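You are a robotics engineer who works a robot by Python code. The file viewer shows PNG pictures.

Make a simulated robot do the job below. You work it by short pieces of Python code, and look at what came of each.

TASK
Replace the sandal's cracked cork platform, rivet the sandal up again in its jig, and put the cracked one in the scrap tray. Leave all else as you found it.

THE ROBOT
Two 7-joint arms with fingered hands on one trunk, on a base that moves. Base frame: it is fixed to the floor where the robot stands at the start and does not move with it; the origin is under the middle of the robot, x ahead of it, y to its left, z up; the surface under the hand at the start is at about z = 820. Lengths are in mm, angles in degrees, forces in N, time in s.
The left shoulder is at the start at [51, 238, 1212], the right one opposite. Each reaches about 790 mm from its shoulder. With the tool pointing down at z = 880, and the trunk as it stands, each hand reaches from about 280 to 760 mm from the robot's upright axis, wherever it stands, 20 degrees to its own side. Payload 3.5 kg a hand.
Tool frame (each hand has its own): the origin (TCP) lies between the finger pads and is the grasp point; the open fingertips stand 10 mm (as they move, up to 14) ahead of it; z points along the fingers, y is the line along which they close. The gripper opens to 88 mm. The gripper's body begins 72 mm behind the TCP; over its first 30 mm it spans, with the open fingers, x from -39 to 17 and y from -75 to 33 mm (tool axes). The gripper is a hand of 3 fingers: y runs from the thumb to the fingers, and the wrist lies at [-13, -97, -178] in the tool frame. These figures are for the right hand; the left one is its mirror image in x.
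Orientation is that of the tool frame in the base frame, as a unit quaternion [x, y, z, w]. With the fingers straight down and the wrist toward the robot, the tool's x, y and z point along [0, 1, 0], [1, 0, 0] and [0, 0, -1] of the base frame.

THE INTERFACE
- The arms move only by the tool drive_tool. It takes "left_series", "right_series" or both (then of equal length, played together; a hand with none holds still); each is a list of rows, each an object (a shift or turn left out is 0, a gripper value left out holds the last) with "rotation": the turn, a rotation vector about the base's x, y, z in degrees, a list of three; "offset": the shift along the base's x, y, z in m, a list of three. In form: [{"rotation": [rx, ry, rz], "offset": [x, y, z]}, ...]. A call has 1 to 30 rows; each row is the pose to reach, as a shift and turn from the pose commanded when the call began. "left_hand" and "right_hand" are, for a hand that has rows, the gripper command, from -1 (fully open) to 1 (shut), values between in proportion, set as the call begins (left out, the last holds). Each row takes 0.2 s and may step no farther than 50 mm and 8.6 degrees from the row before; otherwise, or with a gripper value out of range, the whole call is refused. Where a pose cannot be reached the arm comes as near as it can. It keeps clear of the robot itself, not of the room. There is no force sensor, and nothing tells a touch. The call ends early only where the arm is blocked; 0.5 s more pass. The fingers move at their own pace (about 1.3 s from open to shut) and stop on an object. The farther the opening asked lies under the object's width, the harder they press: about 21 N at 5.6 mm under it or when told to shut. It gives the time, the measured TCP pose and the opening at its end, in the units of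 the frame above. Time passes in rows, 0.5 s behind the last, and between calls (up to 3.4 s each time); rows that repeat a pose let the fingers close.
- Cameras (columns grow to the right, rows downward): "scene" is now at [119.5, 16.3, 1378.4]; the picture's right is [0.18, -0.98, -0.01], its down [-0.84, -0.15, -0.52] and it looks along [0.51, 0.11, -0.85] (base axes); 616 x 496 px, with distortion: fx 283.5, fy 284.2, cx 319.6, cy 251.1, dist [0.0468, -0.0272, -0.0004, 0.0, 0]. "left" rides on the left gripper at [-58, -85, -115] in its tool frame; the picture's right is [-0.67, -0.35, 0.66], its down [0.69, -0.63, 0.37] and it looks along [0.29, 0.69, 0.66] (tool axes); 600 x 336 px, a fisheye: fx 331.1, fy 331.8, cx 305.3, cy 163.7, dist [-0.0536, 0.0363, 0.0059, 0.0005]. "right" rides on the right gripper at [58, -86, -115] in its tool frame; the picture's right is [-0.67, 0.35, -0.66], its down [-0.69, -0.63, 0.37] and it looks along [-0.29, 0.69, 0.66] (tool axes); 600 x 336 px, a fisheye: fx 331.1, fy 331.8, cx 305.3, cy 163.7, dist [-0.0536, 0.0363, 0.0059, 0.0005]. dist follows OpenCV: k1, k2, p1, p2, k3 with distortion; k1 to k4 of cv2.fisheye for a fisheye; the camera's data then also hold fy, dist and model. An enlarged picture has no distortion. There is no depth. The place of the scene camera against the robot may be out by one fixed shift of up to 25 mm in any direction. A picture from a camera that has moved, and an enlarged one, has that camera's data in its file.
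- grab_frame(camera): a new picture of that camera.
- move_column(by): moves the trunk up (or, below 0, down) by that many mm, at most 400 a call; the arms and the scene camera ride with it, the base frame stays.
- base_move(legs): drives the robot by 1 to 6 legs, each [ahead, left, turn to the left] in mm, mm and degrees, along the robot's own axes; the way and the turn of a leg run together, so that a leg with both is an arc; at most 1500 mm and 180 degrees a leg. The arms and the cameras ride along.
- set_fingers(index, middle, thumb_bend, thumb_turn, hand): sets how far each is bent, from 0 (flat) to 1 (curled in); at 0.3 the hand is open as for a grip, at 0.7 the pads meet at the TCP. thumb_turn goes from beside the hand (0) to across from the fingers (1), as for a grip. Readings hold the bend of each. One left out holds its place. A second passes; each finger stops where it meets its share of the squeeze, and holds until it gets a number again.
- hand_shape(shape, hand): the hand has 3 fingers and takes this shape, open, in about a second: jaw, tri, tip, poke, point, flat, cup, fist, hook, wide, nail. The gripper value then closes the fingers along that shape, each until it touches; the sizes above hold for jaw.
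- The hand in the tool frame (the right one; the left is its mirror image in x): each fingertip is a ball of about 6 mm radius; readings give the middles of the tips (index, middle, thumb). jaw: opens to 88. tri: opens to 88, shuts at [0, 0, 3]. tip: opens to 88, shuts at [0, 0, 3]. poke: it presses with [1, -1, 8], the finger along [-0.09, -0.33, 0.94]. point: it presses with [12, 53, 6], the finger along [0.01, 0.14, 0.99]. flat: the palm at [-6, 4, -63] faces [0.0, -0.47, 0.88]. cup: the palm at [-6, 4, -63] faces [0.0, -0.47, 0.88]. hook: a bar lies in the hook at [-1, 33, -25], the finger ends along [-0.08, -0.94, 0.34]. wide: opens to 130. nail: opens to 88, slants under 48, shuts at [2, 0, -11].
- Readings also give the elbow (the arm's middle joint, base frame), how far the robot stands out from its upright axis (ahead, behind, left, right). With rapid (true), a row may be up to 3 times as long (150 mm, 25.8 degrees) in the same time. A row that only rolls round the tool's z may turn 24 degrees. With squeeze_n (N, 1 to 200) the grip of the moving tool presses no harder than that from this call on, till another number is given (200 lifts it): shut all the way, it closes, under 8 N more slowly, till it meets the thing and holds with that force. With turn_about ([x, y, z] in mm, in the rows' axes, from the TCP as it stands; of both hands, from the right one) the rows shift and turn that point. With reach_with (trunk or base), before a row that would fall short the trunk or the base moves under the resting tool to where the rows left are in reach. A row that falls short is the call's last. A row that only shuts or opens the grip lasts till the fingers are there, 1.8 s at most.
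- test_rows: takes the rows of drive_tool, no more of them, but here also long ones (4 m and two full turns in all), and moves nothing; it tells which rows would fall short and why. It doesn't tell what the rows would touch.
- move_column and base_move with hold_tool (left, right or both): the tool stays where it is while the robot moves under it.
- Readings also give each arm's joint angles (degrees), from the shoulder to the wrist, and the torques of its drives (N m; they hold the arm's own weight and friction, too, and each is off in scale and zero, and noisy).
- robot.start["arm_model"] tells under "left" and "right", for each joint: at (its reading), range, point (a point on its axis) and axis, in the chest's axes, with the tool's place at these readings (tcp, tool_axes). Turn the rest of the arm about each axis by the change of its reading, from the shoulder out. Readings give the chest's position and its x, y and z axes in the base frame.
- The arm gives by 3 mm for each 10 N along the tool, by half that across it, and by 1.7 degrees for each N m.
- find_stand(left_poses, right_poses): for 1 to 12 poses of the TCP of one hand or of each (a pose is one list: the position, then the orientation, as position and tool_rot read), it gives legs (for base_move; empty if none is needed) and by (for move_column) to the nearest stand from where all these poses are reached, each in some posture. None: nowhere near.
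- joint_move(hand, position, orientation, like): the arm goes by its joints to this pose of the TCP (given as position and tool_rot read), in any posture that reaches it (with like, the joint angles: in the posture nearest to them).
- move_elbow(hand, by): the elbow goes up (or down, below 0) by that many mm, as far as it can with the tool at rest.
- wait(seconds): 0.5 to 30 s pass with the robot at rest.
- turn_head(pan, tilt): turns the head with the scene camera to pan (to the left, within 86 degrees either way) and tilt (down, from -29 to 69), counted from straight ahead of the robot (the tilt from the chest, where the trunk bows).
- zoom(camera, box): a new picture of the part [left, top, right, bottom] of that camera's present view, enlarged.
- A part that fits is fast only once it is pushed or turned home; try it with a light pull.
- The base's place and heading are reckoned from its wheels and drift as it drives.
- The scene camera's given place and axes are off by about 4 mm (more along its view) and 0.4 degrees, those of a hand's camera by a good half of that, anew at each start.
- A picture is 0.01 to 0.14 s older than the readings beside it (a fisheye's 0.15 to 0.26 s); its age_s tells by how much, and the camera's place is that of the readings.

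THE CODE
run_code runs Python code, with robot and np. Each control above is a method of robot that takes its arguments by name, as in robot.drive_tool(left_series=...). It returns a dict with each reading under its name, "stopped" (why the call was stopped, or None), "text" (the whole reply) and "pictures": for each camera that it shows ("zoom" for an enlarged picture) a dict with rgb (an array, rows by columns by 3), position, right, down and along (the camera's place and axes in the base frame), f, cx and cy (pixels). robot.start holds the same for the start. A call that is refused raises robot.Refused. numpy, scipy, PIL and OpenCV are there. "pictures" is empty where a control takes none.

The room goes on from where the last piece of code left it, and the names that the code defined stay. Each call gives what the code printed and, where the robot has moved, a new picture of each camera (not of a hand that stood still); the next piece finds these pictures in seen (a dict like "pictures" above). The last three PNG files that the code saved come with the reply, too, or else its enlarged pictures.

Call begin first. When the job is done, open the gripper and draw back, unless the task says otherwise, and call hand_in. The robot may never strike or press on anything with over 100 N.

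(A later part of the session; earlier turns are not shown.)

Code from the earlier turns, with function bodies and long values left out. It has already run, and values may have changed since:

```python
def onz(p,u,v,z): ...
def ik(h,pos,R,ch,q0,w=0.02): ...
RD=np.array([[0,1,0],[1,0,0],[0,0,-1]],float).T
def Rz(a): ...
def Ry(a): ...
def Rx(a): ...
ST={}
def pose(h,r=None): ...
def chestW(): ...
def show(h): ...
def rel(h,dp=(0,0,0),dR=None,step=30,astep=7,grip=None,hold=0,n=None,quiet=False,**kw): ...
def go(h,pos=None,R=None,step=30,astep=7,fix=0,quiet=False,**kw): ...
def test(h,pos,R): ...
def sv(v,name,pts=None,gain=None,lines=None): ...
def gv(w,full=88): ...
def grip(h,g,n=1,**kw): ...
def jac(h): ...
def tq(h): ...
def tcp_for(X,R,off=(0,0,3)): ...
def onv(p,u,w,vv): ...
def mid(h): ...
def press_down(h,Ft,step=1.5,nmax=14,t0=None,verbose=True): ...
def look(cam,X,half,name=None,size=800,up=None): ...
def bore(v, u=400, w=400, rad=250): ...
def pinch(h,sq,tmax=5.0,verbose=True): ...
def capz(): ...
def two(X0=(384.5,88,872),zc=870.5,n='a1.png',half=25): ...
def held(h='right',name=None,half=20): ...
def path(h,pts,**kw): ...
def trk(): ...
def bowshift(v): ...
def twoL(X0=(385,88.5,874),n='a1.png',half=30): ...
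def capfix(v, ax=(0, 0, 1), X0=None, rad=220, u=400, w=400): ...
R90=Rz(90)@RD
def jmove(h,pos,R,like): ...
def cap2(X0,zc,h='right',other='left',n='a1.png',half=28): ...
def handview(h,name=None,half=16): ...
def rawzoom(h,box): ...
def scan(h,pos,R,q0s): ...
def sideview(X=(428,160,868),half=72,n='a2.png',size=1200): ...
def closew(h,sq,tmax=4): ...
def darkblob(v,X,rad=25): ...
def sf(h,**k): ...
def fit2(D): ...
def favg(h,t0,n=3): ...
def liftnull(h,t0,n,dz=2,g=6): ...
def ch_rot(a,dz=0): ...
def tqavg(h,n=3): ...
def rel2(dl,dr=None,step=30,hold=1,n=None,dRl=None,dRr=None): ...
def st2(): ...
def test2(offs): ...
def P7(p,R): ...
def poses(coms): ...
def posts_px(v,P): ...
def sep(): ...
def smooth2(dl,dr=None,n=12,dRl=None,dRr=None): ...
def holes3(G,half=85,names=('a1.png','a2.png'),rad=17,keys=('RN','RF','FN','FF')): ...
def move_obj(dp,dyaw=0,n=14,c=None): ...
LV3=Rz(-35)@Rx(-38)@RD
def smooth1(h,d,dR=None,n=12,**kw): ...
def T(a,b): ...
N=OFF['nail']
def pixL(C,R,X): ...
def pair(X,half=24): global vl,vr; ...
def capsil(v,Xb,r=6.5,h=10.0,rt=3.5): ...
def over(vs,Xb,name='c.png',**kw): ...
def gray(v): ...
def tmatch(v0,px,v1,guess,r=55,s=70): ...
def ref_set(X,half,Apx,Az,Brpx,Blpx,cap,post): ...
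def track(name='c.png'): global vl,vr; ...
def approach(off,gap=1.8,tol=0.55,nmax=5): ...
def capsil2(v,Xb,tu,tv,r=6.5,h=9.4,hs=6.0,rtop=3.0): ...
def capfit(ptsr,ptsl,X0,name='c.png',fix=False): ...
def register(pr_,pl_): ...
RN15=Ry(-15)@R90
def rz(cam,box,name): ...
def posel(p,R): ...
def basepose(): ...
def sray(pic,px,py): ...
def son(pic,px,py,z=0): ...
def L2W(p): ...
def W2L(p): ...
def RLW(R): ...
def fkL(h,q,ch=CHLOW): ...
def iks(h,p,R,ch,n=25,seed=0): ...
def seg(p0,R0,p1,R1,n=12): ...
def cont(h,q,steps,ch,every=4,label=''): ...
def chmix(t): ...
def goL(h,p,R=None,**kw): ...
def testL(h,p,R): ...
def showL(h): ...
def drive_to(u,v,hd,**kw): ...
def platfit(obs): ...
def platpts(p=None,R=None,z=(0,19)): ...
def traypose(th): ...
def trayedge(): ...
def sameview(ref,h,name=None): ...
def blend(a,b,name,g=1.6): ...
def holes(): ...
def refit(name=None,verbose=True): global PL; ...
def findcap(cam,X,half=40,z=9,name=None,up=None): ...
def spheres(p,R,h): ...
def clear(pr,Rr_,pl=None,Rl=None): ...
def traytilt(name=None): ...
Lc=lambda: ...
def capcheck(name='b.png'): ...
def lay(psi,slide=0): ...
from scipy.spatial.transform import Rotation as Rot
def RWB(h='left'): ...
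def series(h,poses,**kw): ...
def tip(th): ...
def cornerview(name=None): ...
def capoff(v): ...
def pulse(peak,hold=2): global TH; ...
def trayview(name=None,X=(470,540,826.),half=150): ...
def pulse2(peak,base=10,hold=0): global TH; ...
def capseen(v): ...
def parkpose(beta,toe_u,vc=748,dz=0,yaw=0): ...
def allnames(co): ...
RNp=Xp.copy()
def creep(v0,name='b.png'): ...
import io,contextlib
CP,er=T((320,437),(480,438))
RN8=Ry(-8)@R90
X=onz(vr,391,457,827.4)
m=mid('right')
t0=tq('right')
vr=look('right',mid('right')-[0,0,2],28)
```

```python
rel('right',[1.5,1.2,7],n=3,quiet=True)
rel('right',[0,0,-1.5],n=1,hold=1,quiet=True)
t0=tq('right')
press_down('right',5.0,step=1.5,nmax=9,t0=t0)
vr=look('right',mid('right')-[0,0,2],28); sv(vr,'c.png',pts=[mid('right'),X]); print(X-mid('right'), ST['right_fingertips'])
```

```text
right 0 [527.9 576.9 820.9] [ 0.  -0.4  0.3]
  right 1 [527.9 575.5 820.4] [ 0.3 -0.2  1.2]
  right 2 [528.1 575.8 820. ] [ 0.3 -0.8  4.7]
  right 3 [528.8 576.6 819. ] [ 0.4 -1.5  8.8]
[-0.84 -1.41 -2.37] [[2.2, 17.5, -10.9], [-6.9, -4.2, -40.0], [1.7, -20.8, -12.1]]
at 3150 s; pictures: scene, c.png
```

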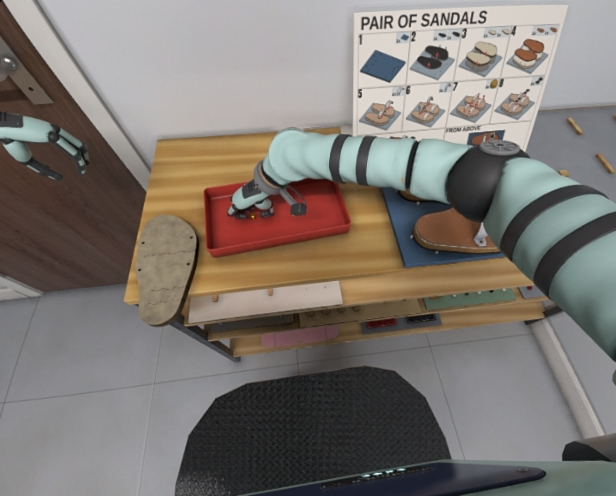

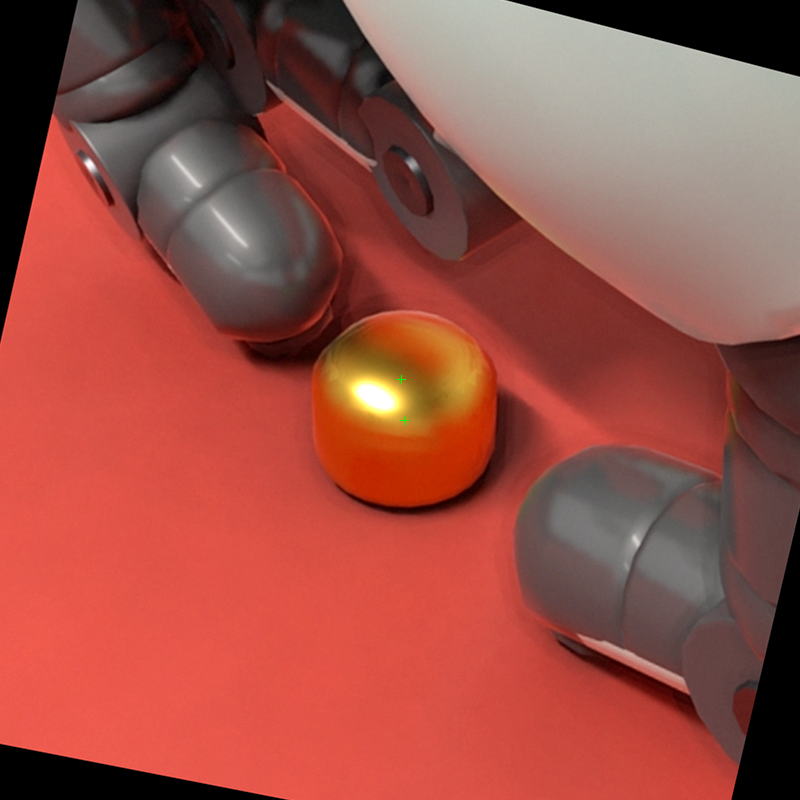

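```python
pinch('right',5)
vA=look('right',mid('right')-[0,0,2],20,'a.png')
rel('right',[0,0,11],step=3,grip=1,squeeze_n=1.0)
v1=look('right',mid('right')-[0,0,2],20,'b.png'); print(ST['right_fingertips'],ST['right_gripper_width'])
vl=look('left',mid('right')-[0,0,2],25,'c.png')
```

```text
pinch [14.9, 12.4, 10.2, 10.2] [[3.6, 8.8, -10.7], [-6.8, -3.4, -48.6], [2.5, -11.1, -12.0]]
right pos [528.9 576.7 828.1] rot [-6.7 -5.9 89.8] w 9.8 elbow [ 356.  252. 1082.] q [75.3, 20.4, -77.0, 66.4, 103.2, -48.6, -27.0] chestz 1176.5 stopped None
[[3.0, 9.8, -11.8], [-6.8, -2.8, -42.1], [2.0, -12.8, -10.7]] 9.8
at 3154 s; pictures: scene, right, a.png, b.png, c.png
```

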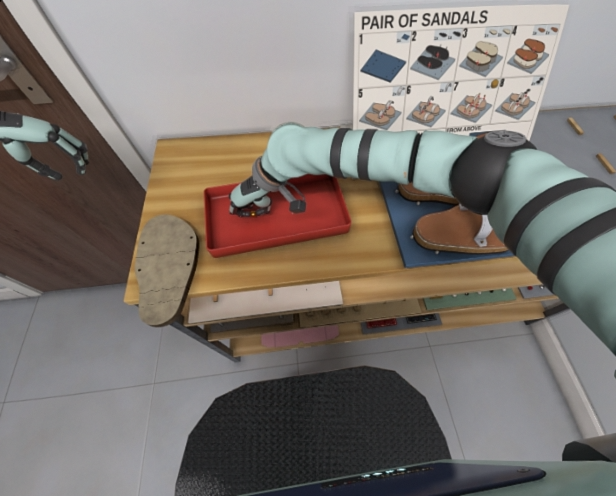

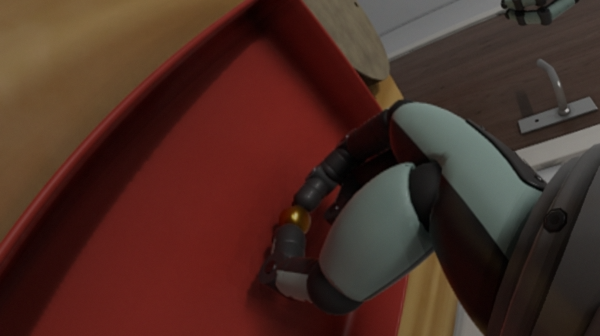

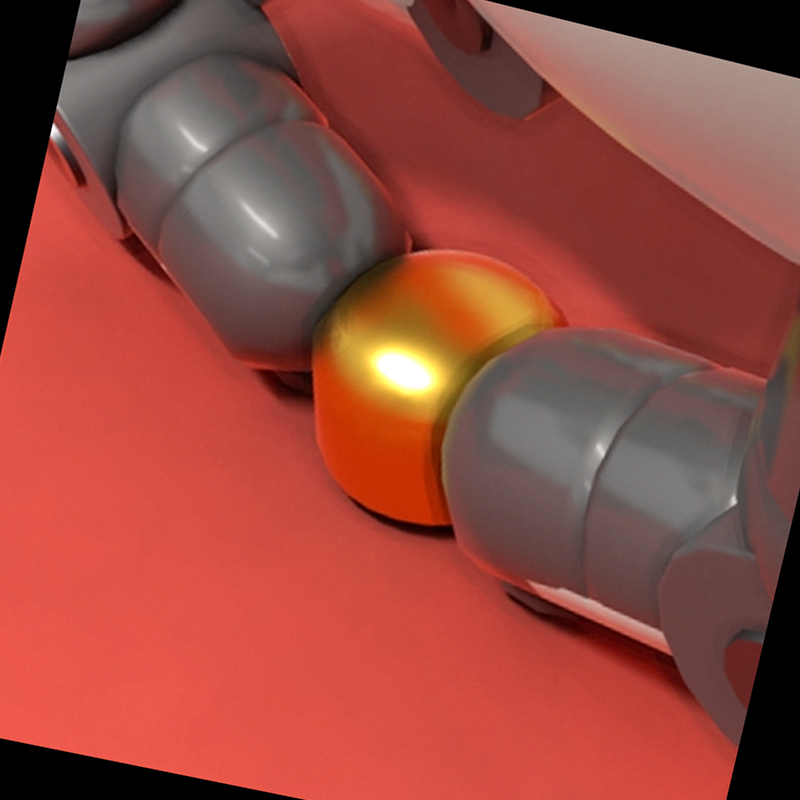

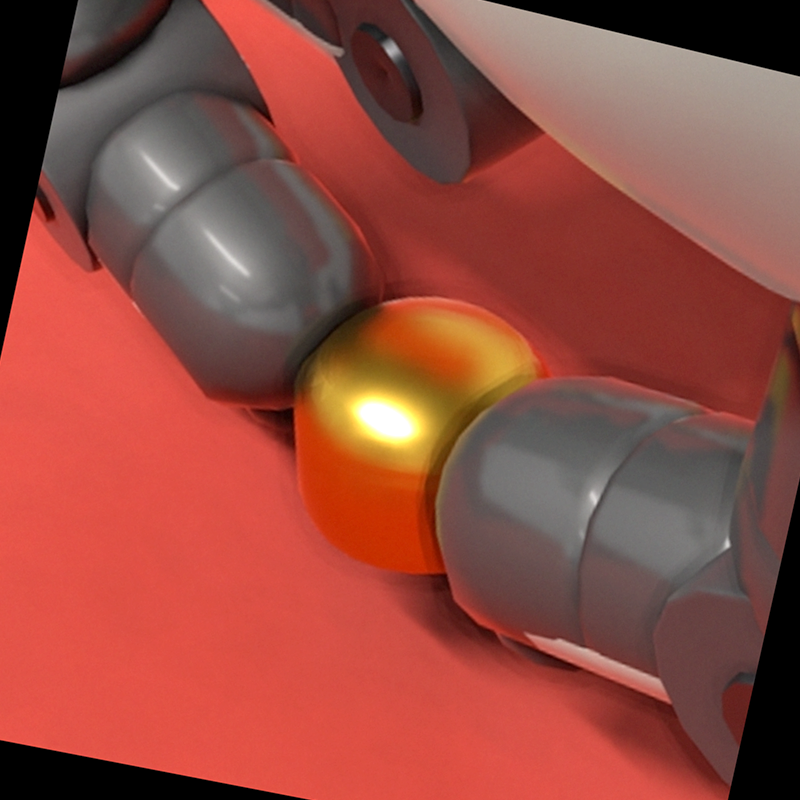

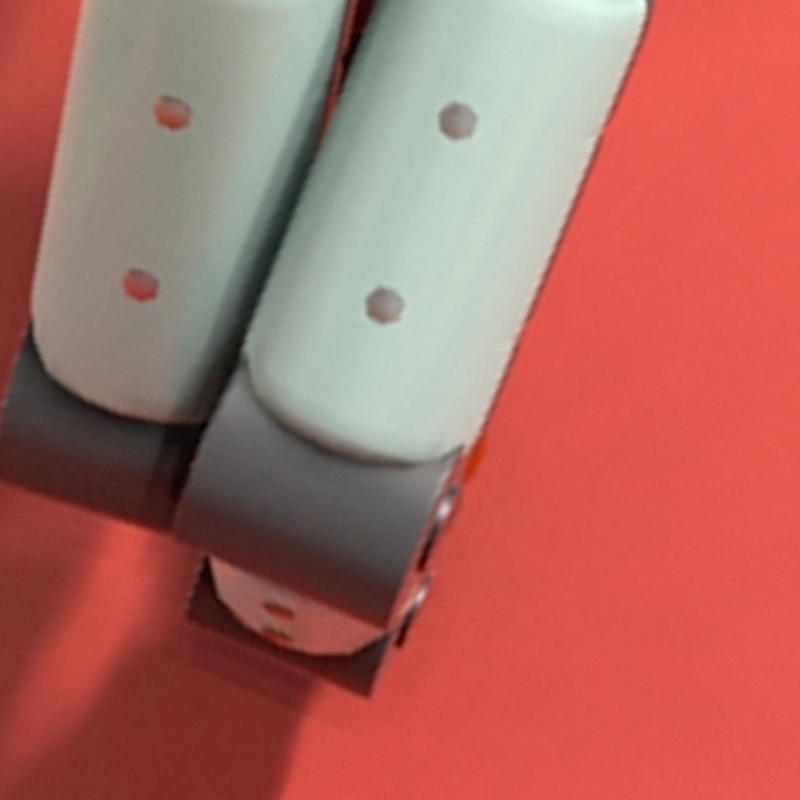

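```python
def creep(v0,name='b.png',A=(385,430),I=(210,240),Tm=(610,500)):
    v=look('right',mid('right')-[0,0,2],20,name)
    a,s1=tmatch(v0,A,v,A,r=70,s=70); b,s2=tmatch(v0,I,v,I,r=70,s=70); c,s3=tmatch(v0,Tm,v,Tm,r=70,s=70)
    d1=(a-A)-(b-I); d2=(a-A)-(c-Tm)
    print('cap vs index',d1,'vs thumb',d2,np.round([s1,s2,s3],2),ST['right_fingertips'],ST['right_gripper_width'])
    return v,(s1>0.9 and np.hypot(*(d1+d2))/2<8)
for i,d in enumerate(([0,-50,0],[-20,-40,3],[20,40,0],[0,-40,8],[10,50,-8],[-10,-40,0],[0,40,0],[0,-30,0])):
    with contextlib.redirect_stdout(io.StringIO()): smooth1('right',d,n=10)
    v3,ok=creep(v1)
    if not ok: break
show('right')
```

```text
cap vs index [-4  2] vs thumb [ 0 -4] [1.   1.   0.99] [[3.0, 9.8, -11.8], [-6.8, -2.8, -42.1], [2.0, -12.8, -10.7]] 9.8
cap vs index [-3  1] vs thumb [ 0 -2] [1.   0.99 0.98] [[3.0, 9.8, -11.8], [-6.8, -2.8, -42.1], [2.0, -12.8, -10.7]] 9.8
cap vs index [-2 -2] vs thumb [0 0] [1.   1.   0.99] [[3.0, 9.8, -11.8], [-6.8, -2.8, -42.1], [2.0, -12.8, -10.7]] 9.8
cap vs index [ 0 -1] vs thumb [0 0] [0.99 0.99 0.96] [[3.0, 9.8, -11.8], [-6.8, -2.8, -42.1], [2.0, -12.8, -10.7]] 9.8
cap vs index [-3 -1] vs thumb [ 2 -1] [1.   1.   0.99] [[3.0, 9.8, -11.8], [-6.8, -2.8, -42.1], [2.0, -12.8, -10.7]] 9.8
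cap vs index [-4  1] vs thumb [ 1 -5] [1.   0.99 0.98] [[3.0, 9.8, -11.8], [-6.8, -2.8, -42.1], [2.0, -12.8, -10.7]] 9.8
cap vs index [-1  0] vs thumb [ 1 -1] [1.   1.   0.99] [[3.0, 9.8, -11.8], [-6.8, -2.8, -42.1], [2.0, -12.8, -10.7]] 9.8
cap vs index [-3  0] vs thumb [ 1 -2] [1.   1.   0.98] [[3.0, 9.8, -11.8], [-6.8, -2.8, -42.1], [2.0, -12.8, -10.7]] 9.8
right pos [528.9 507.1 830.9] rot [-6.6 -6.  89.8] w 9.8 elbow [ 350.  187. 1084.] q [71.5, 31.7, -75.1, 75.9, 104.8, -49.8, -30.2] chestz 1176.5 stopped None
at 3179 s; pictures: scene, right, b.png
```

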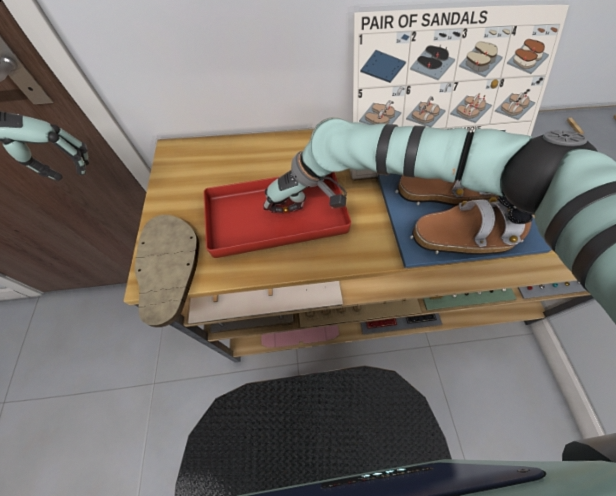

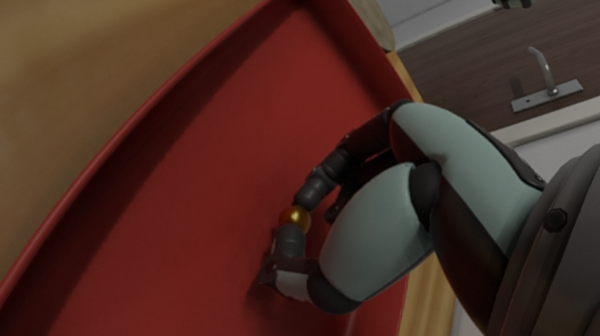

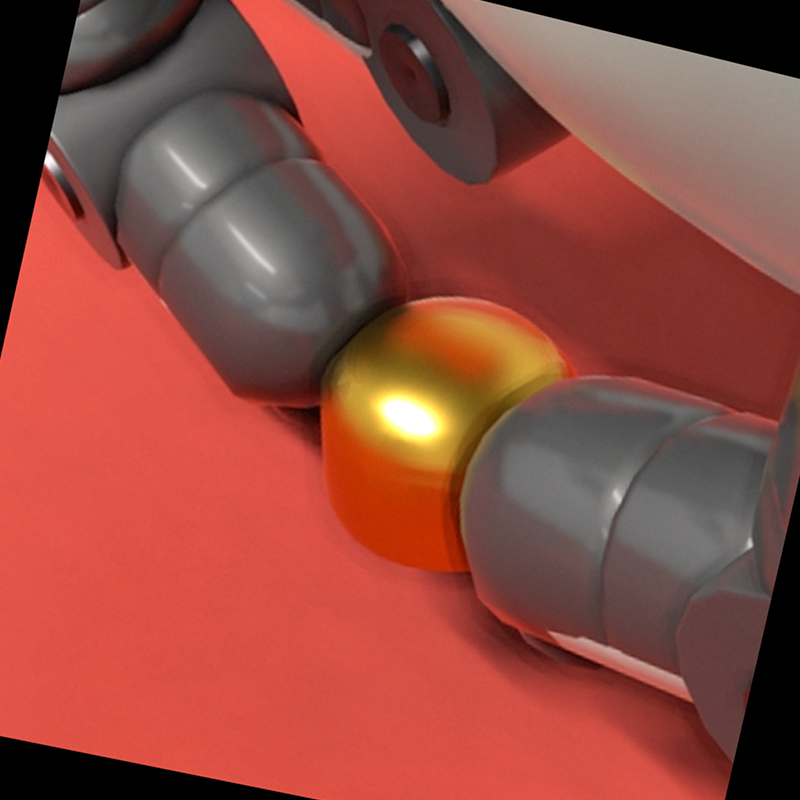

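```python
test('right',tcp_for(RNp+[-1,0,3],RN15,N),RN15)
test('right',tcp_for([430,230,900],RN8,N),RN8)
test('left',[487,304,926],LV3)
```

```text
every row is in reach
right fingertips at the last pose, as now bent (base frame): [[423.0, 52.0, 874.0], [420.0, 39.0, 906.0], [416.0, 30.0, 875.0]]
every row is in reach
right fingertips at the last pose, as now bent (base frame): [[504.0, 114.0, 899.0], [504.0, 100.0, 931.0], [497.0, 93.0, 900.0]]
left hand would fall short: row 13, 14, 15, 16, 17, 18, 19 (row 13: the arm would meet the other arm; short by 10.0 mm and 1.0 degrees; the last pose is in reach with the trunk moved by -100.0 mm; with reach_with the robot looks for a place from which the rows are in reach)
left fingertips at the last pose, as now bent (base frame): [[587.0, 136.0, 927.0], [596.0, 142.0, 918.0], [571.0, 168.0, 924.0]]
at 3179 s; pictures: scene
```

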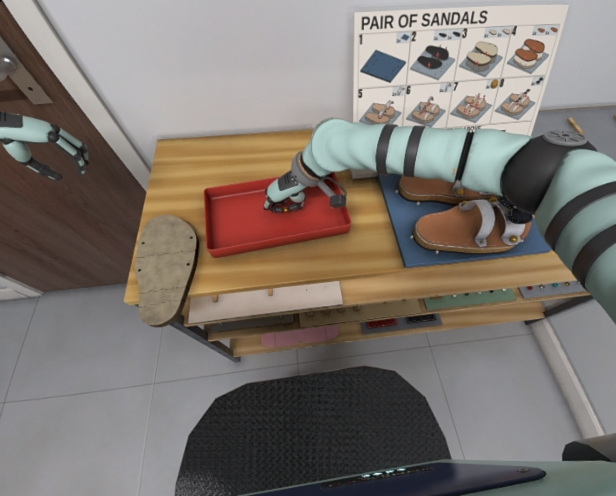

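```python
ch=chestW()
p,R=pose('right'); q=np.array(ST['right_joint angles'])
W1=tcp_for([520,470,872],RN8,N); W2=tcp_for([450,300,880],RN8,N); W3=tcp_for([420,245,885],RN15,N); W4=tcp_for([385,215,900],RN15,N); W5=tcp_for(RNp+[-3,0,22],RN15,N)
for A_,RA,B_,RB in ((p,R,W1,RN8),(W1,RN8,W2,RN8),(W2,RN8,W3,RN15),(W3,RN15,W4,RN15),(W4,RN15,W5,RN15)):
    q=cont('right',q,seg(A_,RA,B_,RB,8),ch,every=4)
p,R=pose('left'); q=np.array(ST['left_joint angles'])
q=cont('left',q,seg(p,R,np.array([500,450,985.]),LV3,12)+seg(np.array([500,450,985.]),LV3,np.array([487,304,926.]),LV3,8),ch,every=4,label='L')
```

```text
[526. 489. 846.] [ 71.  35. -74.  79. 107. -51. -30.] elb [ 345.  170. 1092.] err 0.0 0.0 dq 1
 [524. 470. 861.] [ 72.  40. -74.  83. 108. -52. -30.] elb [ 341.  151. 1101.] err 0.0 0.0 dq 1
 [489. 385. 865.] [ 65.  55. -72.  97. 110. -51. -34.] elb [ 299.   74. 1114.] err 0.0 0.0 dq 4
 [454. 300. 869.] [ 58.  70. -68. 106. 117. -50. -45.] elb [ 242.   15. 1133.] err 0.0 0.0 dq 4
 [439. 272. 872.] [ 53.  76. -66. 111. 116. -46. -50.] elb [ 214.   -4. 1144.] err 0.0 0.0 dq 2
 [425. 245. 875.] [ 48.  83. -63. 115. 117. -42. -57.] elb [ 185.  -20. 1158.] err 0.0 0.0 dq 2
 [408. 230. 882.] [ 45.  87. -62. 118. 120. -40. -61.] elb [ 166.  -28. 1173.] err 0.0 0.0 dq 1
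 [390. 215. 890.] [ 43.  92. -61. 120. 124. -39. -66.] elb [ 147.  -34. 1190.] err 0.0 0.0 dq 1
 [385. 179. 887.] [ 38.  96. -58. 117. 135. -41. -78.] elb [ 130.  -37. 1201.] err 0.0 0.0 dq 3
 [380. 143. 884.] [ 33.  99. -56. 113. 145. -43. -90.] elb [ 118.  -39. 1211.] err 0.0 0.0 dq 3
L [531. 718. 975.] [ 75.  71. -73.  88. 142. -60. -19.] elb [ 266.  962. 1190.] err 0.0 0.0 dq 7
L [515. 584. 980.] [ 83.  61. -81.  95. 131. -43.   7.] elb [ 309.  918. 1193.] err 0.0 0.0 dq 7
L [500. 450. 985.] [ 94.  46. -94.  94. 120. -23.  35.] elb [ 353.  838. 1213.] err 0.0 0.0 dq 7
L [494. 377. 956.] [  98.   32. -101.   86.  113.  -15.   43.] elb [ 372.  766. 1210.] err 0.0 0.0 dq 4
L [487. 304. 926.] [  99.   17. -103.   73.  112.  -13.   47.] elb [ 372.  692. 1188.] err 0.0 0.0 dq 4
at 3179 s; pictures: none, as the robot has not moved
```

```python
drive_to(10,440,0)
v3,ok=creep(v1); show('right'); print(ok)
```

```text
base None [  8.3 438.9   0.2]
cap vs index [-2 -4] vs thumb [1 0] [1.   0.99 0.98] [[3.0, 9.8, -11.8], [-6.8, -2.8, -42.1], [2.0, -12.8, -10.7]] 9.8
right pos [528.8 450.7 830.3] rot [-6.6 -5.8 89.9] w 9.8 elbow [ 347.  132. 1084.] q [71.5, 31.6, -75.1, 75.9, 104.8, -49.8, -30.2] chestz 1176.9 stopped None
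True
at 3182 s; pictures: scene, right, left, b.png
```

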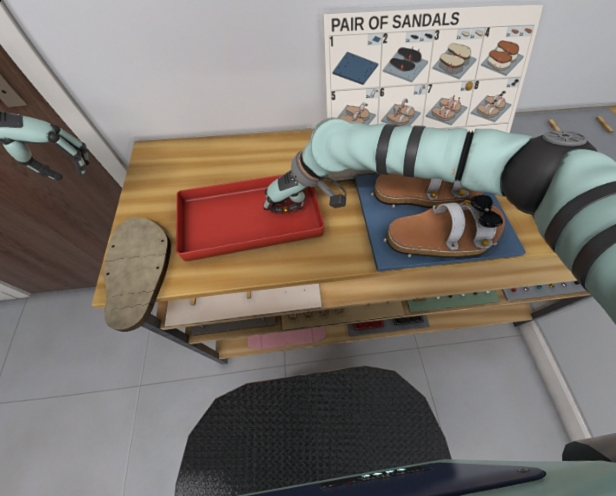

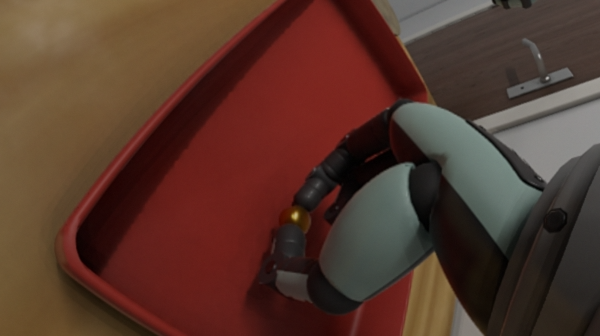

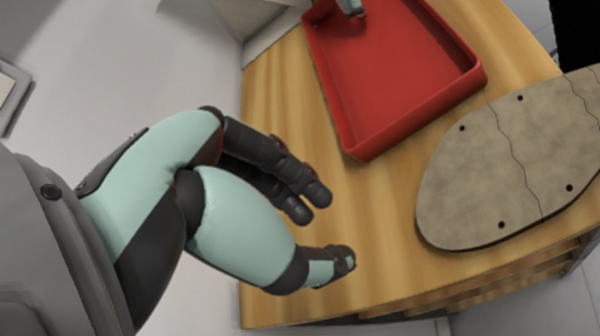

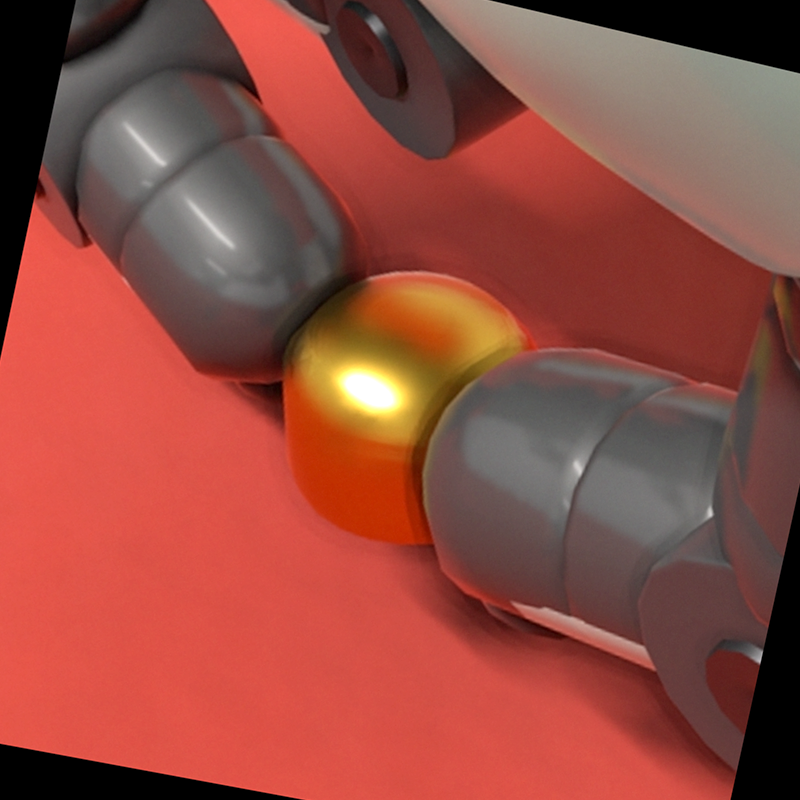

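```python
def carry(X,R,n):
    p,R0=pose('right'); 
    with contextlib.redirect_stdout(io.StringIO()): r=smooth1('right',tcp_for(X,R,N)-p,dR=R@R0.T,n=n)
    v,ok=creep(v1); print(mid('right').round(1),r['stopped'],ok)
    return ok and not r['stopped']
ok=carry([520,452,880],RN8,8)
if ok: ok=carry([470,330,881],RN8,16)
if ok: ok=carry([418,240,882],RN15,14)
show('right')
```

```text
cap vs index [-5  2] vs thumb [-1 -7] [0.96 0.98 0.93] [[3.0, 9.8, -11.8], [-6.8, -2.8, -42.1], [2.0, -12.8, -10.7]] 9.8
[521.4 452.7 879.5] None True
cap vs index [-6 -1] vs thumb [-2 -4] [0.94 0.96 0.91] [[3.0, 9.8, -11.8], [-6.8, -2.8, -42.1], [2.0, -12.8, -10.7]] 9.8
[469.5 327.8 882. ] None True
cap vs index [ 22 -23] vs thumb [-6 23] [0.88 0.73 0.83] [[3.0, 9.8, -11.8], [-6.8, -2.8, -42.1], [2.0, -12.8, -10.7]] 9.8
[418.3 241.  881.4] None False
right pos [423.3 241.  871.4] rot [-11.6 -11.7  89.3] w 9.8 elbow [ 211.  -62. 1148.] q [53.7, 77.2, -68.5, 118.7, 101.7, -39.3, -40.1] chestz 1177.7 stopped None
at 3193 s; pictures: scene, right, b.png
```

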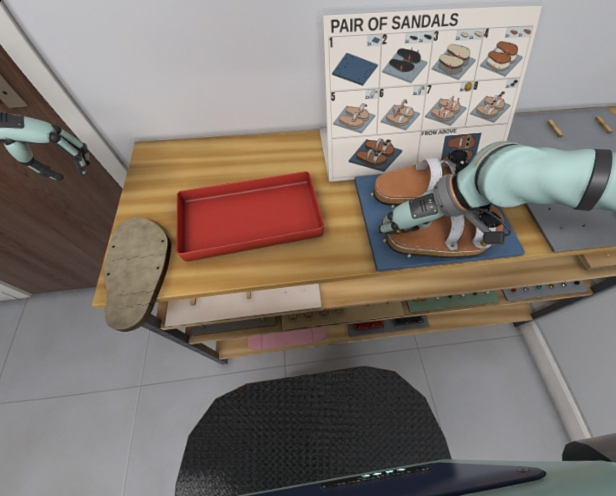

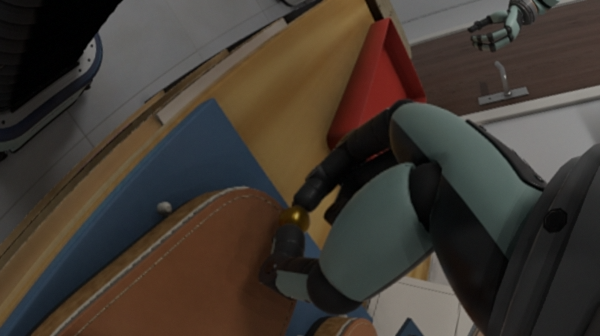

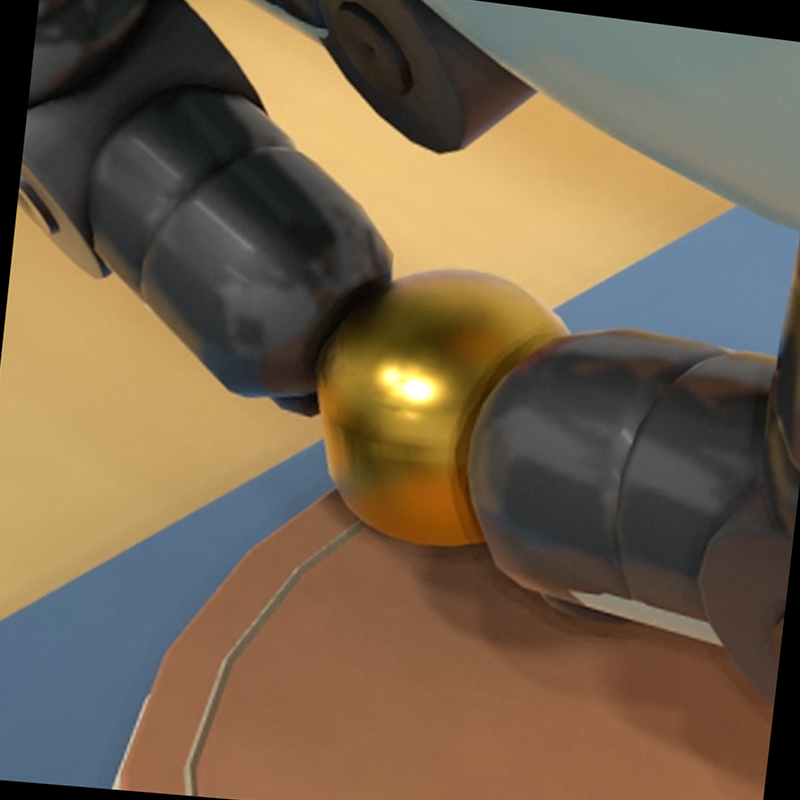

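```python
v1=look('right',mid('right')-[0,0,2],20)
go('left',np.array([510,520,985.]),LV3,step=25,astep=6,quiet=True)
go('left',np.array([497,345,945.]),LV3,step=20)
v3,ok=creep(v1)
if ok: ok=carry([377,205,896],RN15,12)
if ok: ok=carry([375,143,899],RN15,12)
go('left',np.array([487,304,926.]),LV3,step=15)
pair(RNp+[0,0,12],32)
```

```text
left pos [499.7 344.9 942.9] rot [-37.3  11.8 -33.6] w 21.9 elbow [ 366.  732. 1205.] q [96.3, 35.5, -101.0, 88.0, 119.0, -14.3, 34.8] chestz 1175.6 stopped None
cap vs index [-3 -1] vs thumb [2 1] [0.99 1.   0.99] [[3.0, 9.8, -11.8], [-6.8, -2.8, -42.1], [2.0, -12.8, -10.7]] 9.8
cap vs index [-2  0] vs thumb [5 8] [0.88 0.95 0.91] [[3.0, 9.8, -11.8], [-6.8, -2.8, -42.1], [2.0, -12.8, -10.7]] 9.8
[377.6 207.5 893.8] None False
left pos [486.6 304.  926.3] rot [-36.8  11.5 -33.8] w 21.9 elbow [ 373.  681. 1213.] q [101.9, 26.7, -109.5, 85.1, 115.5, -5.4, 41.4] chestz 1175.3 stopped None
at 3206 s; pictures: scene, right, left, a.png, b.png
```

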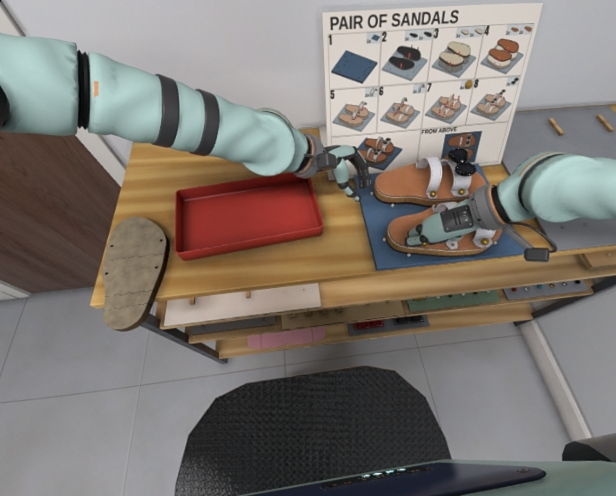

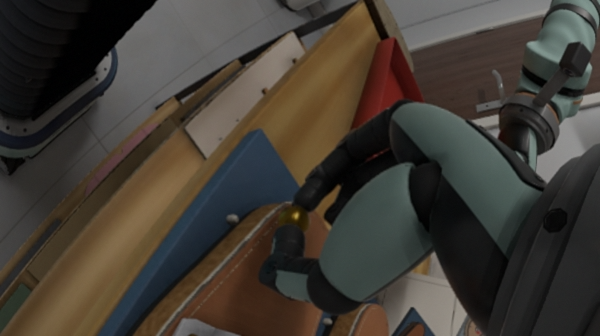

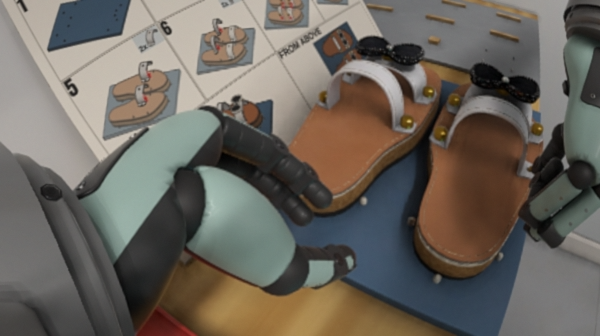

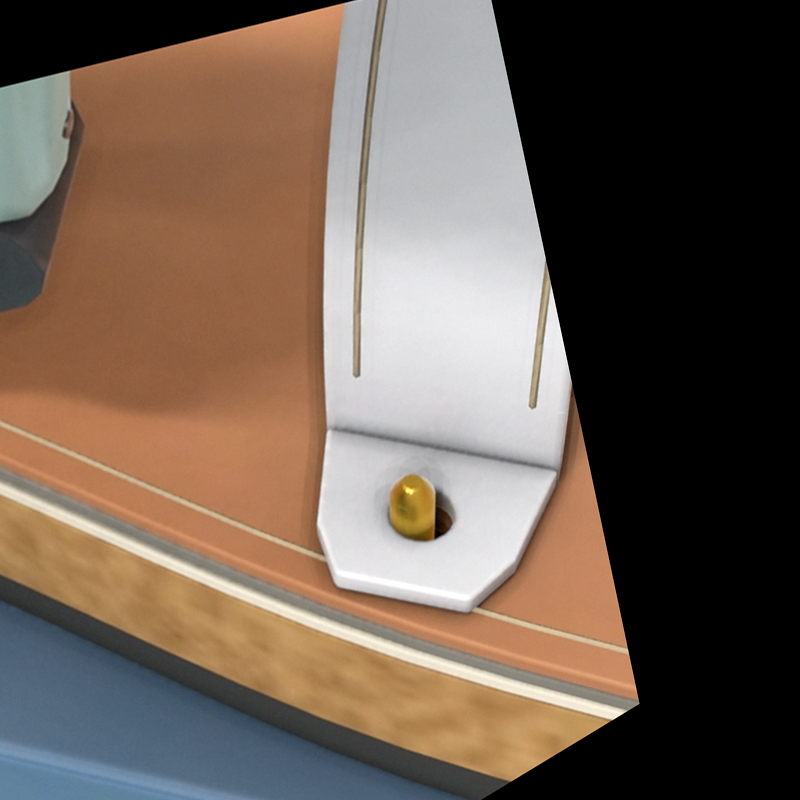

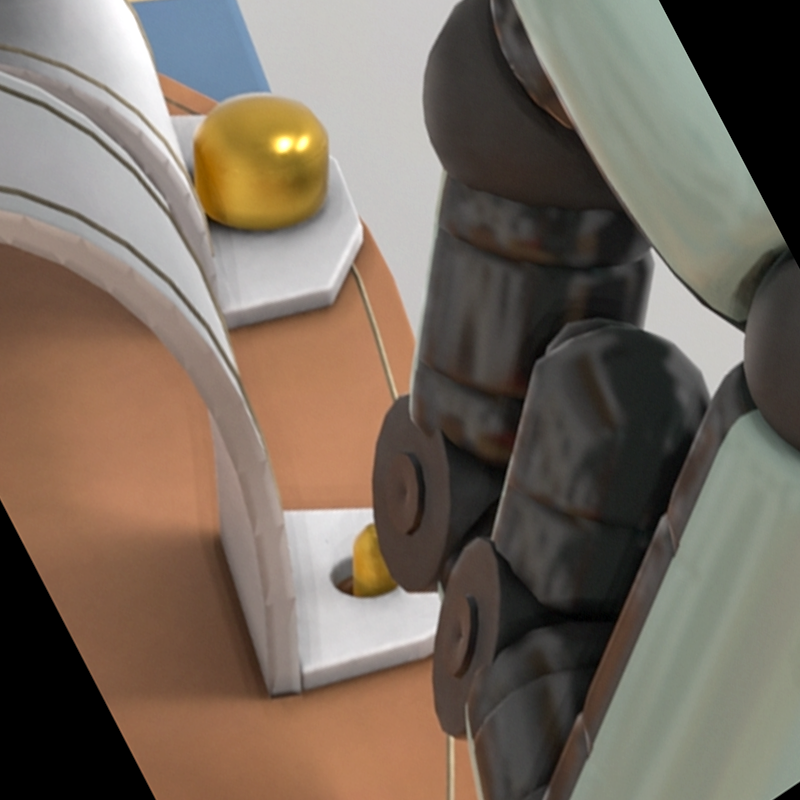

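```python
Xp,er=T((412,478),(376,527)); print(Xp,er)
ch=chestW(); q0=np.array(ST['left_joint angles'])
camt=np.array([-58,-85,-115.]); cr=np.array([-0.67,-0.35,0.66]); cd=np.array([0.69,-0.63,0.37]); ca=np.array([0.29,0.69,0.66])
PRt=tcp_for(RNp+[-1,0,10],RN15,N)
rng=np.random.default_rng(0); out=[]
for it in range(6000):
    R=Rz(rng.uniform(-90,30))@Ry(rng.uniform(-45,15))@Rx(rng.uniform(-45,20))@RD
    az=np.radians(rng.uniform(30,70)); el=np.radians(rng.uniform(18,42)); dist=rng.uniform(200,330)
    cpos=RNp+dist*np.array([-np.sin(az)*np.cos(el),np.cos(az)*np.cos(el),np.sin(el)])
    p=cpos-R@camt
    d=R.T@(RNp-cpos); d/=np.linalg.norm(d); th=np.arccos(d@ca); xy=np.array([d@cr,d@cd]); px=np.array([305,164])+331*th*xy/np.linalg.norm(xy)
    if not(390<px[0]<560 and 45<px[1]<270): continue
    if p[2]<900 and p[0]>320: continue
    cl=clear(PRt,RN15,p,R)[0]
    if cl<45: continue
    wr=W2L(p+R@np.array([13,-97,-178.]))
    if wr[0]<230 and wr[1]<60: continue
    out.append((np.degrees(az),np.degrees(el),dist,p,R,px,cl,wr))
print(len(out)); res=[]
for o in out[:150]:
    q,e_,ea,P=ik('left',o[3],o[4],ch,q0,w=0.01)
    if e_<1 and ea<1 and q[1]>15 and q[3]<138: res.append((o,q))
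res.sort(key=lambda r:r[0][2]-1.5*r[0][0]+r[0][1])
for o,q in res[:10]: print(np.round(o[:3]),o[3].round(),Rot.from_matrix(o[4]@RD.T).as_rotvec(degrees=True).round(),o[5].round(),round(o[6]),o[7].round(),q.round())
```

```text
[380.17 142.12 871.22] [0.19 0.19]
173
[ 31.  27. 243.] [394. 264. 922.] [  7. -26. -64.] [401.  73.] 52 [ 288.  -61. 1058.] [ 88.  17. -91. 108.  35. -68.  83.]
[ 32.  37. 238.] [387. 272. 911.] [-13.  -9. -36.] [452.  87.] 72 [ 296.  -59. 1061.] [ 87.  18. -89. 108.  45. -73. 115.]
[ 38.  28. 261.] [379. 288. 953.] [  3. -33. -45.] [481.  79.] 87 [ 234.  -48. 1060.] [ 81.  16. -88. 118.  32. -99. 107.]
[ 30.  39. 244.] [412. 247. 964.] [ -2. -26. -55.] [492. 129.] 61 [ 304.  -70. 1090.] [ 89.  17. -85. 106.  37. -68.  92.]
[ 40.  37. 261.] [335. 279. 907.] [-14.   2. -32.] [390.  68.] 76 [ 268.  -60. 1073.] [ 94.  16. -94. 112.  56. -73. 127.]
[ 37.  42. 253.] [361. 286. 921.] [-14.  -2. -21.] [464.  84.] 87 [ 271.  -64. 1083.] [101.  16. -97. 112.  59. -78. 142.]
[ 33.  36. 253.] [397. 272. 951.] [  1. -22. -50.] [468.  89.] 73 [ 282.  -63. 1089.] [ 95.  17. -91. 111.  43. -77. 104.]
[ 43.  31. 285.] [333. 260. 944.] [-10. -21. -52.] [396. 157.] 66 [ 239.  -47. 1071.] [ 78.  16. -84. 118.  34. -80. 101.]
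[ 33.  30. 273.] [386. 319. 940.] [ -4. -24. -37.] [496.  53.] 117 [ 251.  -23. 1065.] [ 81.  21. -88. 121.  38. -97. 117.]
[ 34.  34. 272.] [382. 280. 957.] [  3. -22. -55.] [444.  89.] 78 [ 272.  -53. 1096.] [ 96.  19. -91. 115.  44. -77. 100.]
at 3206 s; pictures: none, as the robot has not moved
```

```python
RNp=Xp.copy()
v1=look('right',mid('right')-[0,0,2],20)
carry([376.5,142.5,896],RN15,12)
LV4=Rot.from_rotvec([3,-33,-45],degrees=True).as_matrix()@RD
test('left',[380,300,953],LV4)
go('left',np.array([430,340,965.]),LV4,step=15,astep=5)
go('left',np.array([380,295,953.]),LV4,step=12)
pair(RNp+[0,0,10],28)
```

```text
cap vs index [-3  4] vs thumb [-6 -2] [0.94 0.95 0.95] [[3.0, 9.8, -11.8], [-6.8, -2.8, -42.1], [2.0, -12.8, -10.7]] 9.8
[376.  144.1 895.7] None True
every row is in reach
left fingertips at the last pose, as now bent (base frame): [[482.0, 172.0, 958.0], [494.0, 178.0, 961.0], [476.0, 204.0, 943.0]]
left pos [428.6 340.7 965.1] rot [  3.  -32.8 -44.8] w 21.9 elbow [ 332.  728. 1046.] q [66.1, 25.9, -73.1, 121.6, 27.0, -87.6, 83.5] chestz 1176.2 stopped None
left pos [381.5 296.3 952.8] rot [  3.2 -33.3 -44.8] w 21.9 elbow [ 320.  675. 1014.] q [63.2, 14.2, -76.0, 119.3, 24.6, -98.3, 87.1] chestz 1175.9 stopped None
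at 3216 s; pictures: scene, right, left, a.png, b.png
```

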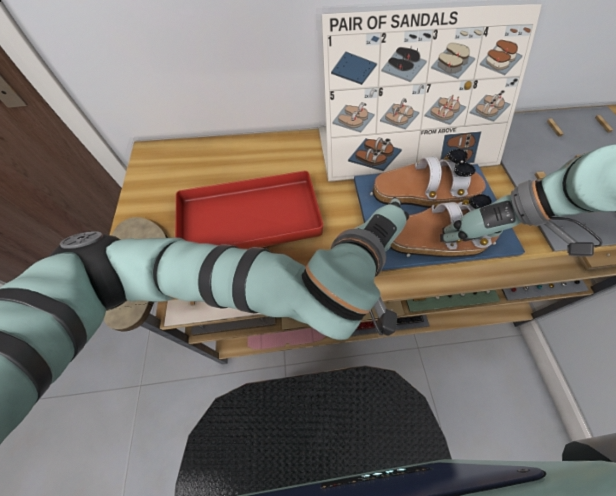

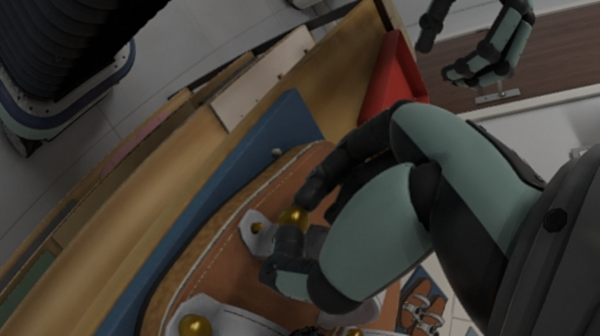

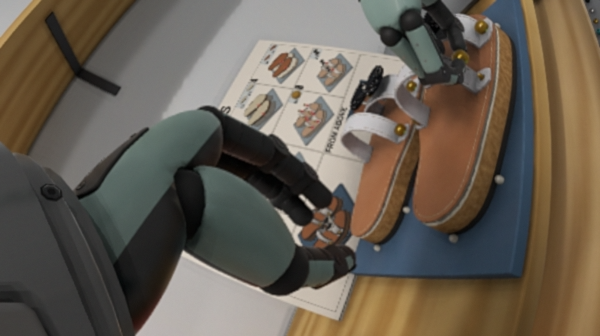

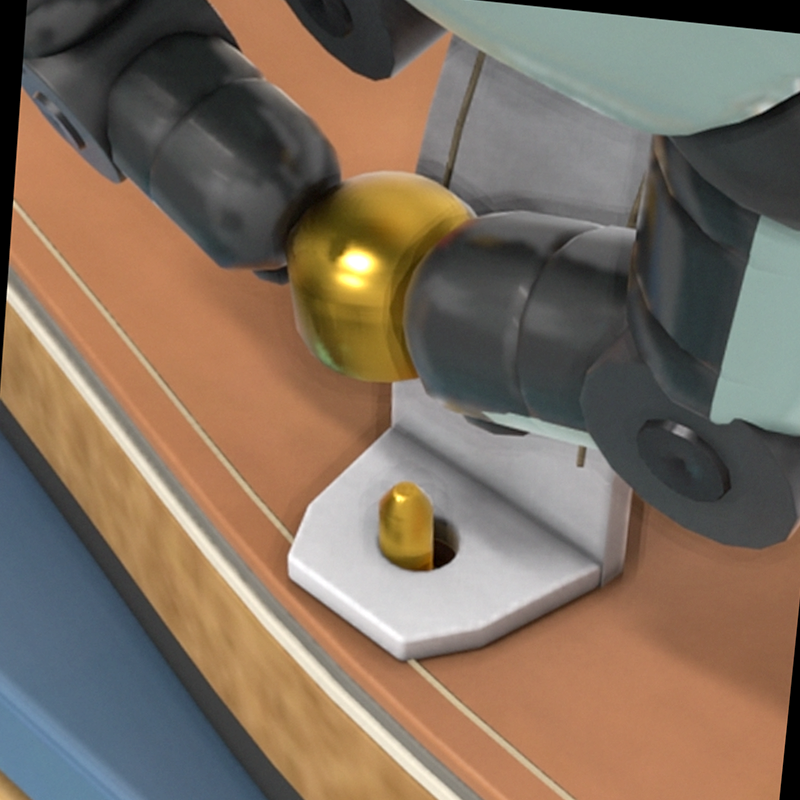

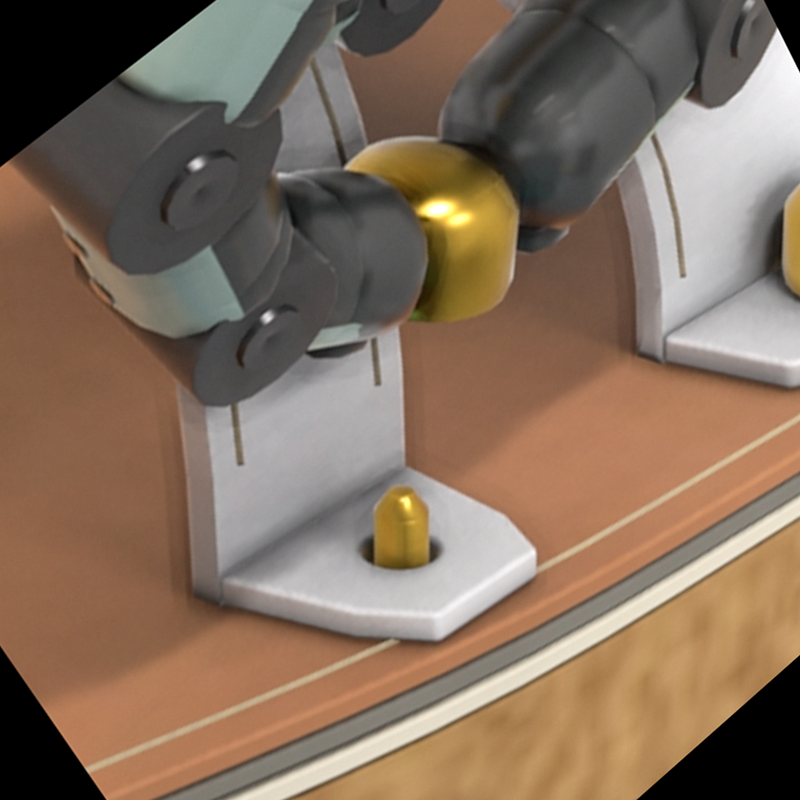

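```python
Xp=register((404,488),(402,490))
pr=[(289,262),(291,290),(297,325),(308,352),(328,370),(355,380),(385,382),(412,378),(345,181),(365,174),(390,172),(415,176),(440,187),(462,203)]
pl=[(352,163),(372,148),(395,140),(420,137),(518,208),(518,228),(515,255),(511,285),(498,305),(478,316),(455,321),(430,321),(410,318)]
x=capfit(pr,pl,Xp+[-2,1,15],name='c.png'); print('offset',(x[:3]-Xp).round(2))
```

```text
registered [380.19 141.48 873.54] [404. 488.] [402. 490.]
bottom centre [378.86 141.45 890.09] tilt about u,v [ 3.3 -6.8] shape [6.42 9.27 5.18] rms 1.21
offset [-1.32 -0.03 16.56]
at 3216 s; pictures: c.png
```

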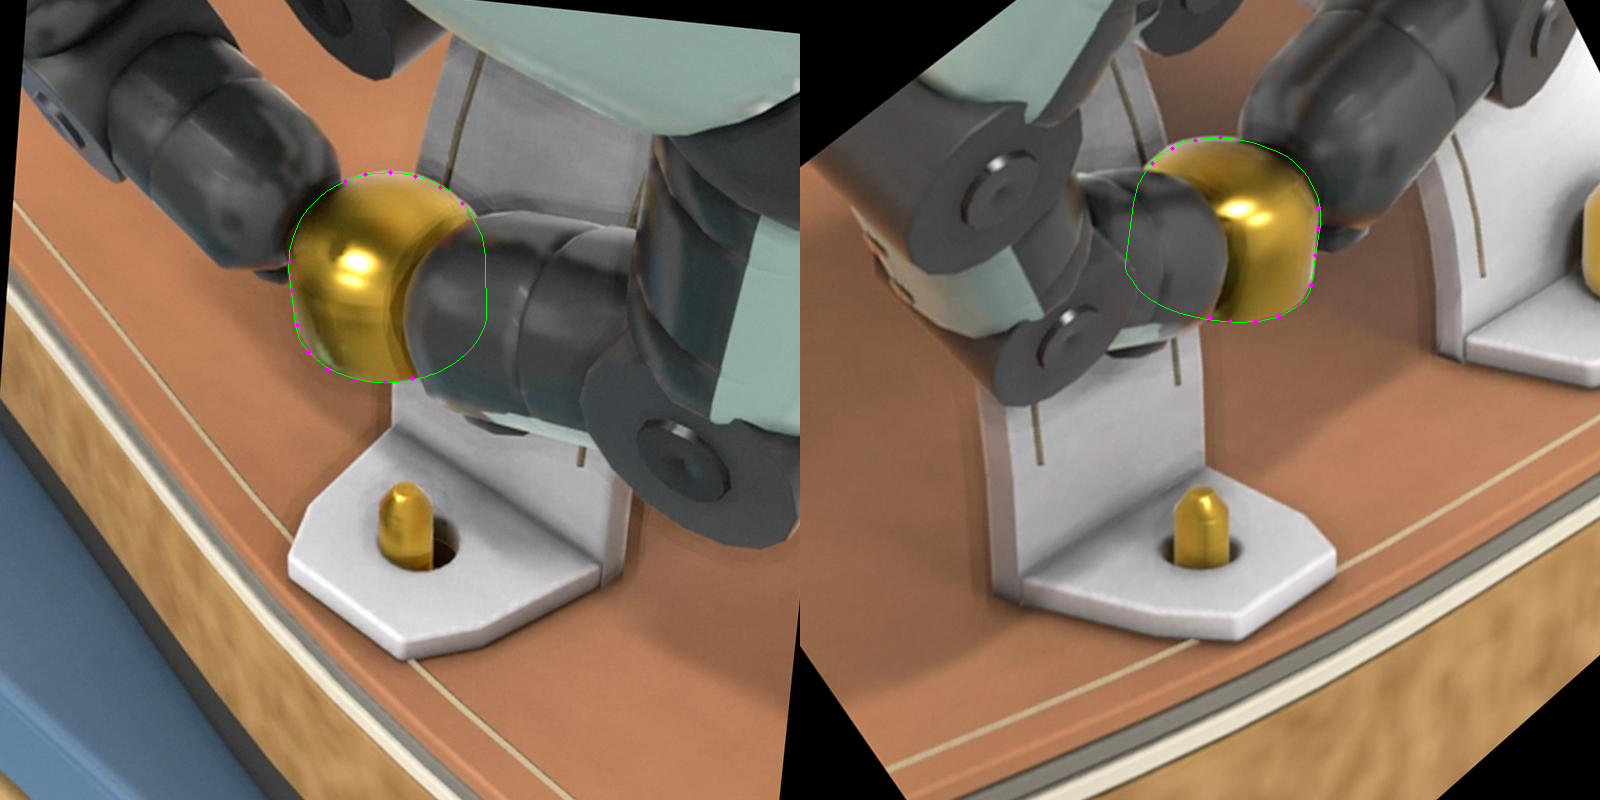

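```python
f0,ef=T((393,426),(222,577)); print('strap foot left',f0-Xp,ef)
for q in ((393,390),(418,170),(435,95),(452,40)):
    print('strap edge',(onv(vr,*q,f0[1])-Xp).round(1))
p,R=pose('right')
v=look('right',p+R@np.array([-8,10,-32.]),30,'a.png'); w=look('left',p+R@np.array([-8,10,-32.]),30,'b.png')
```

```text
strap foot left [ 8.6   9.84 -5.58] [0.01 0.01]
strap edge [ 8.6  9.8 -1.9]
strap edge [11.2  9.8 17.4]
strap edge [12.9  9.8 23. ]
strap edge [14.5  9.8 26.8]
at 3216 s; pictures: a.png, b.png
```

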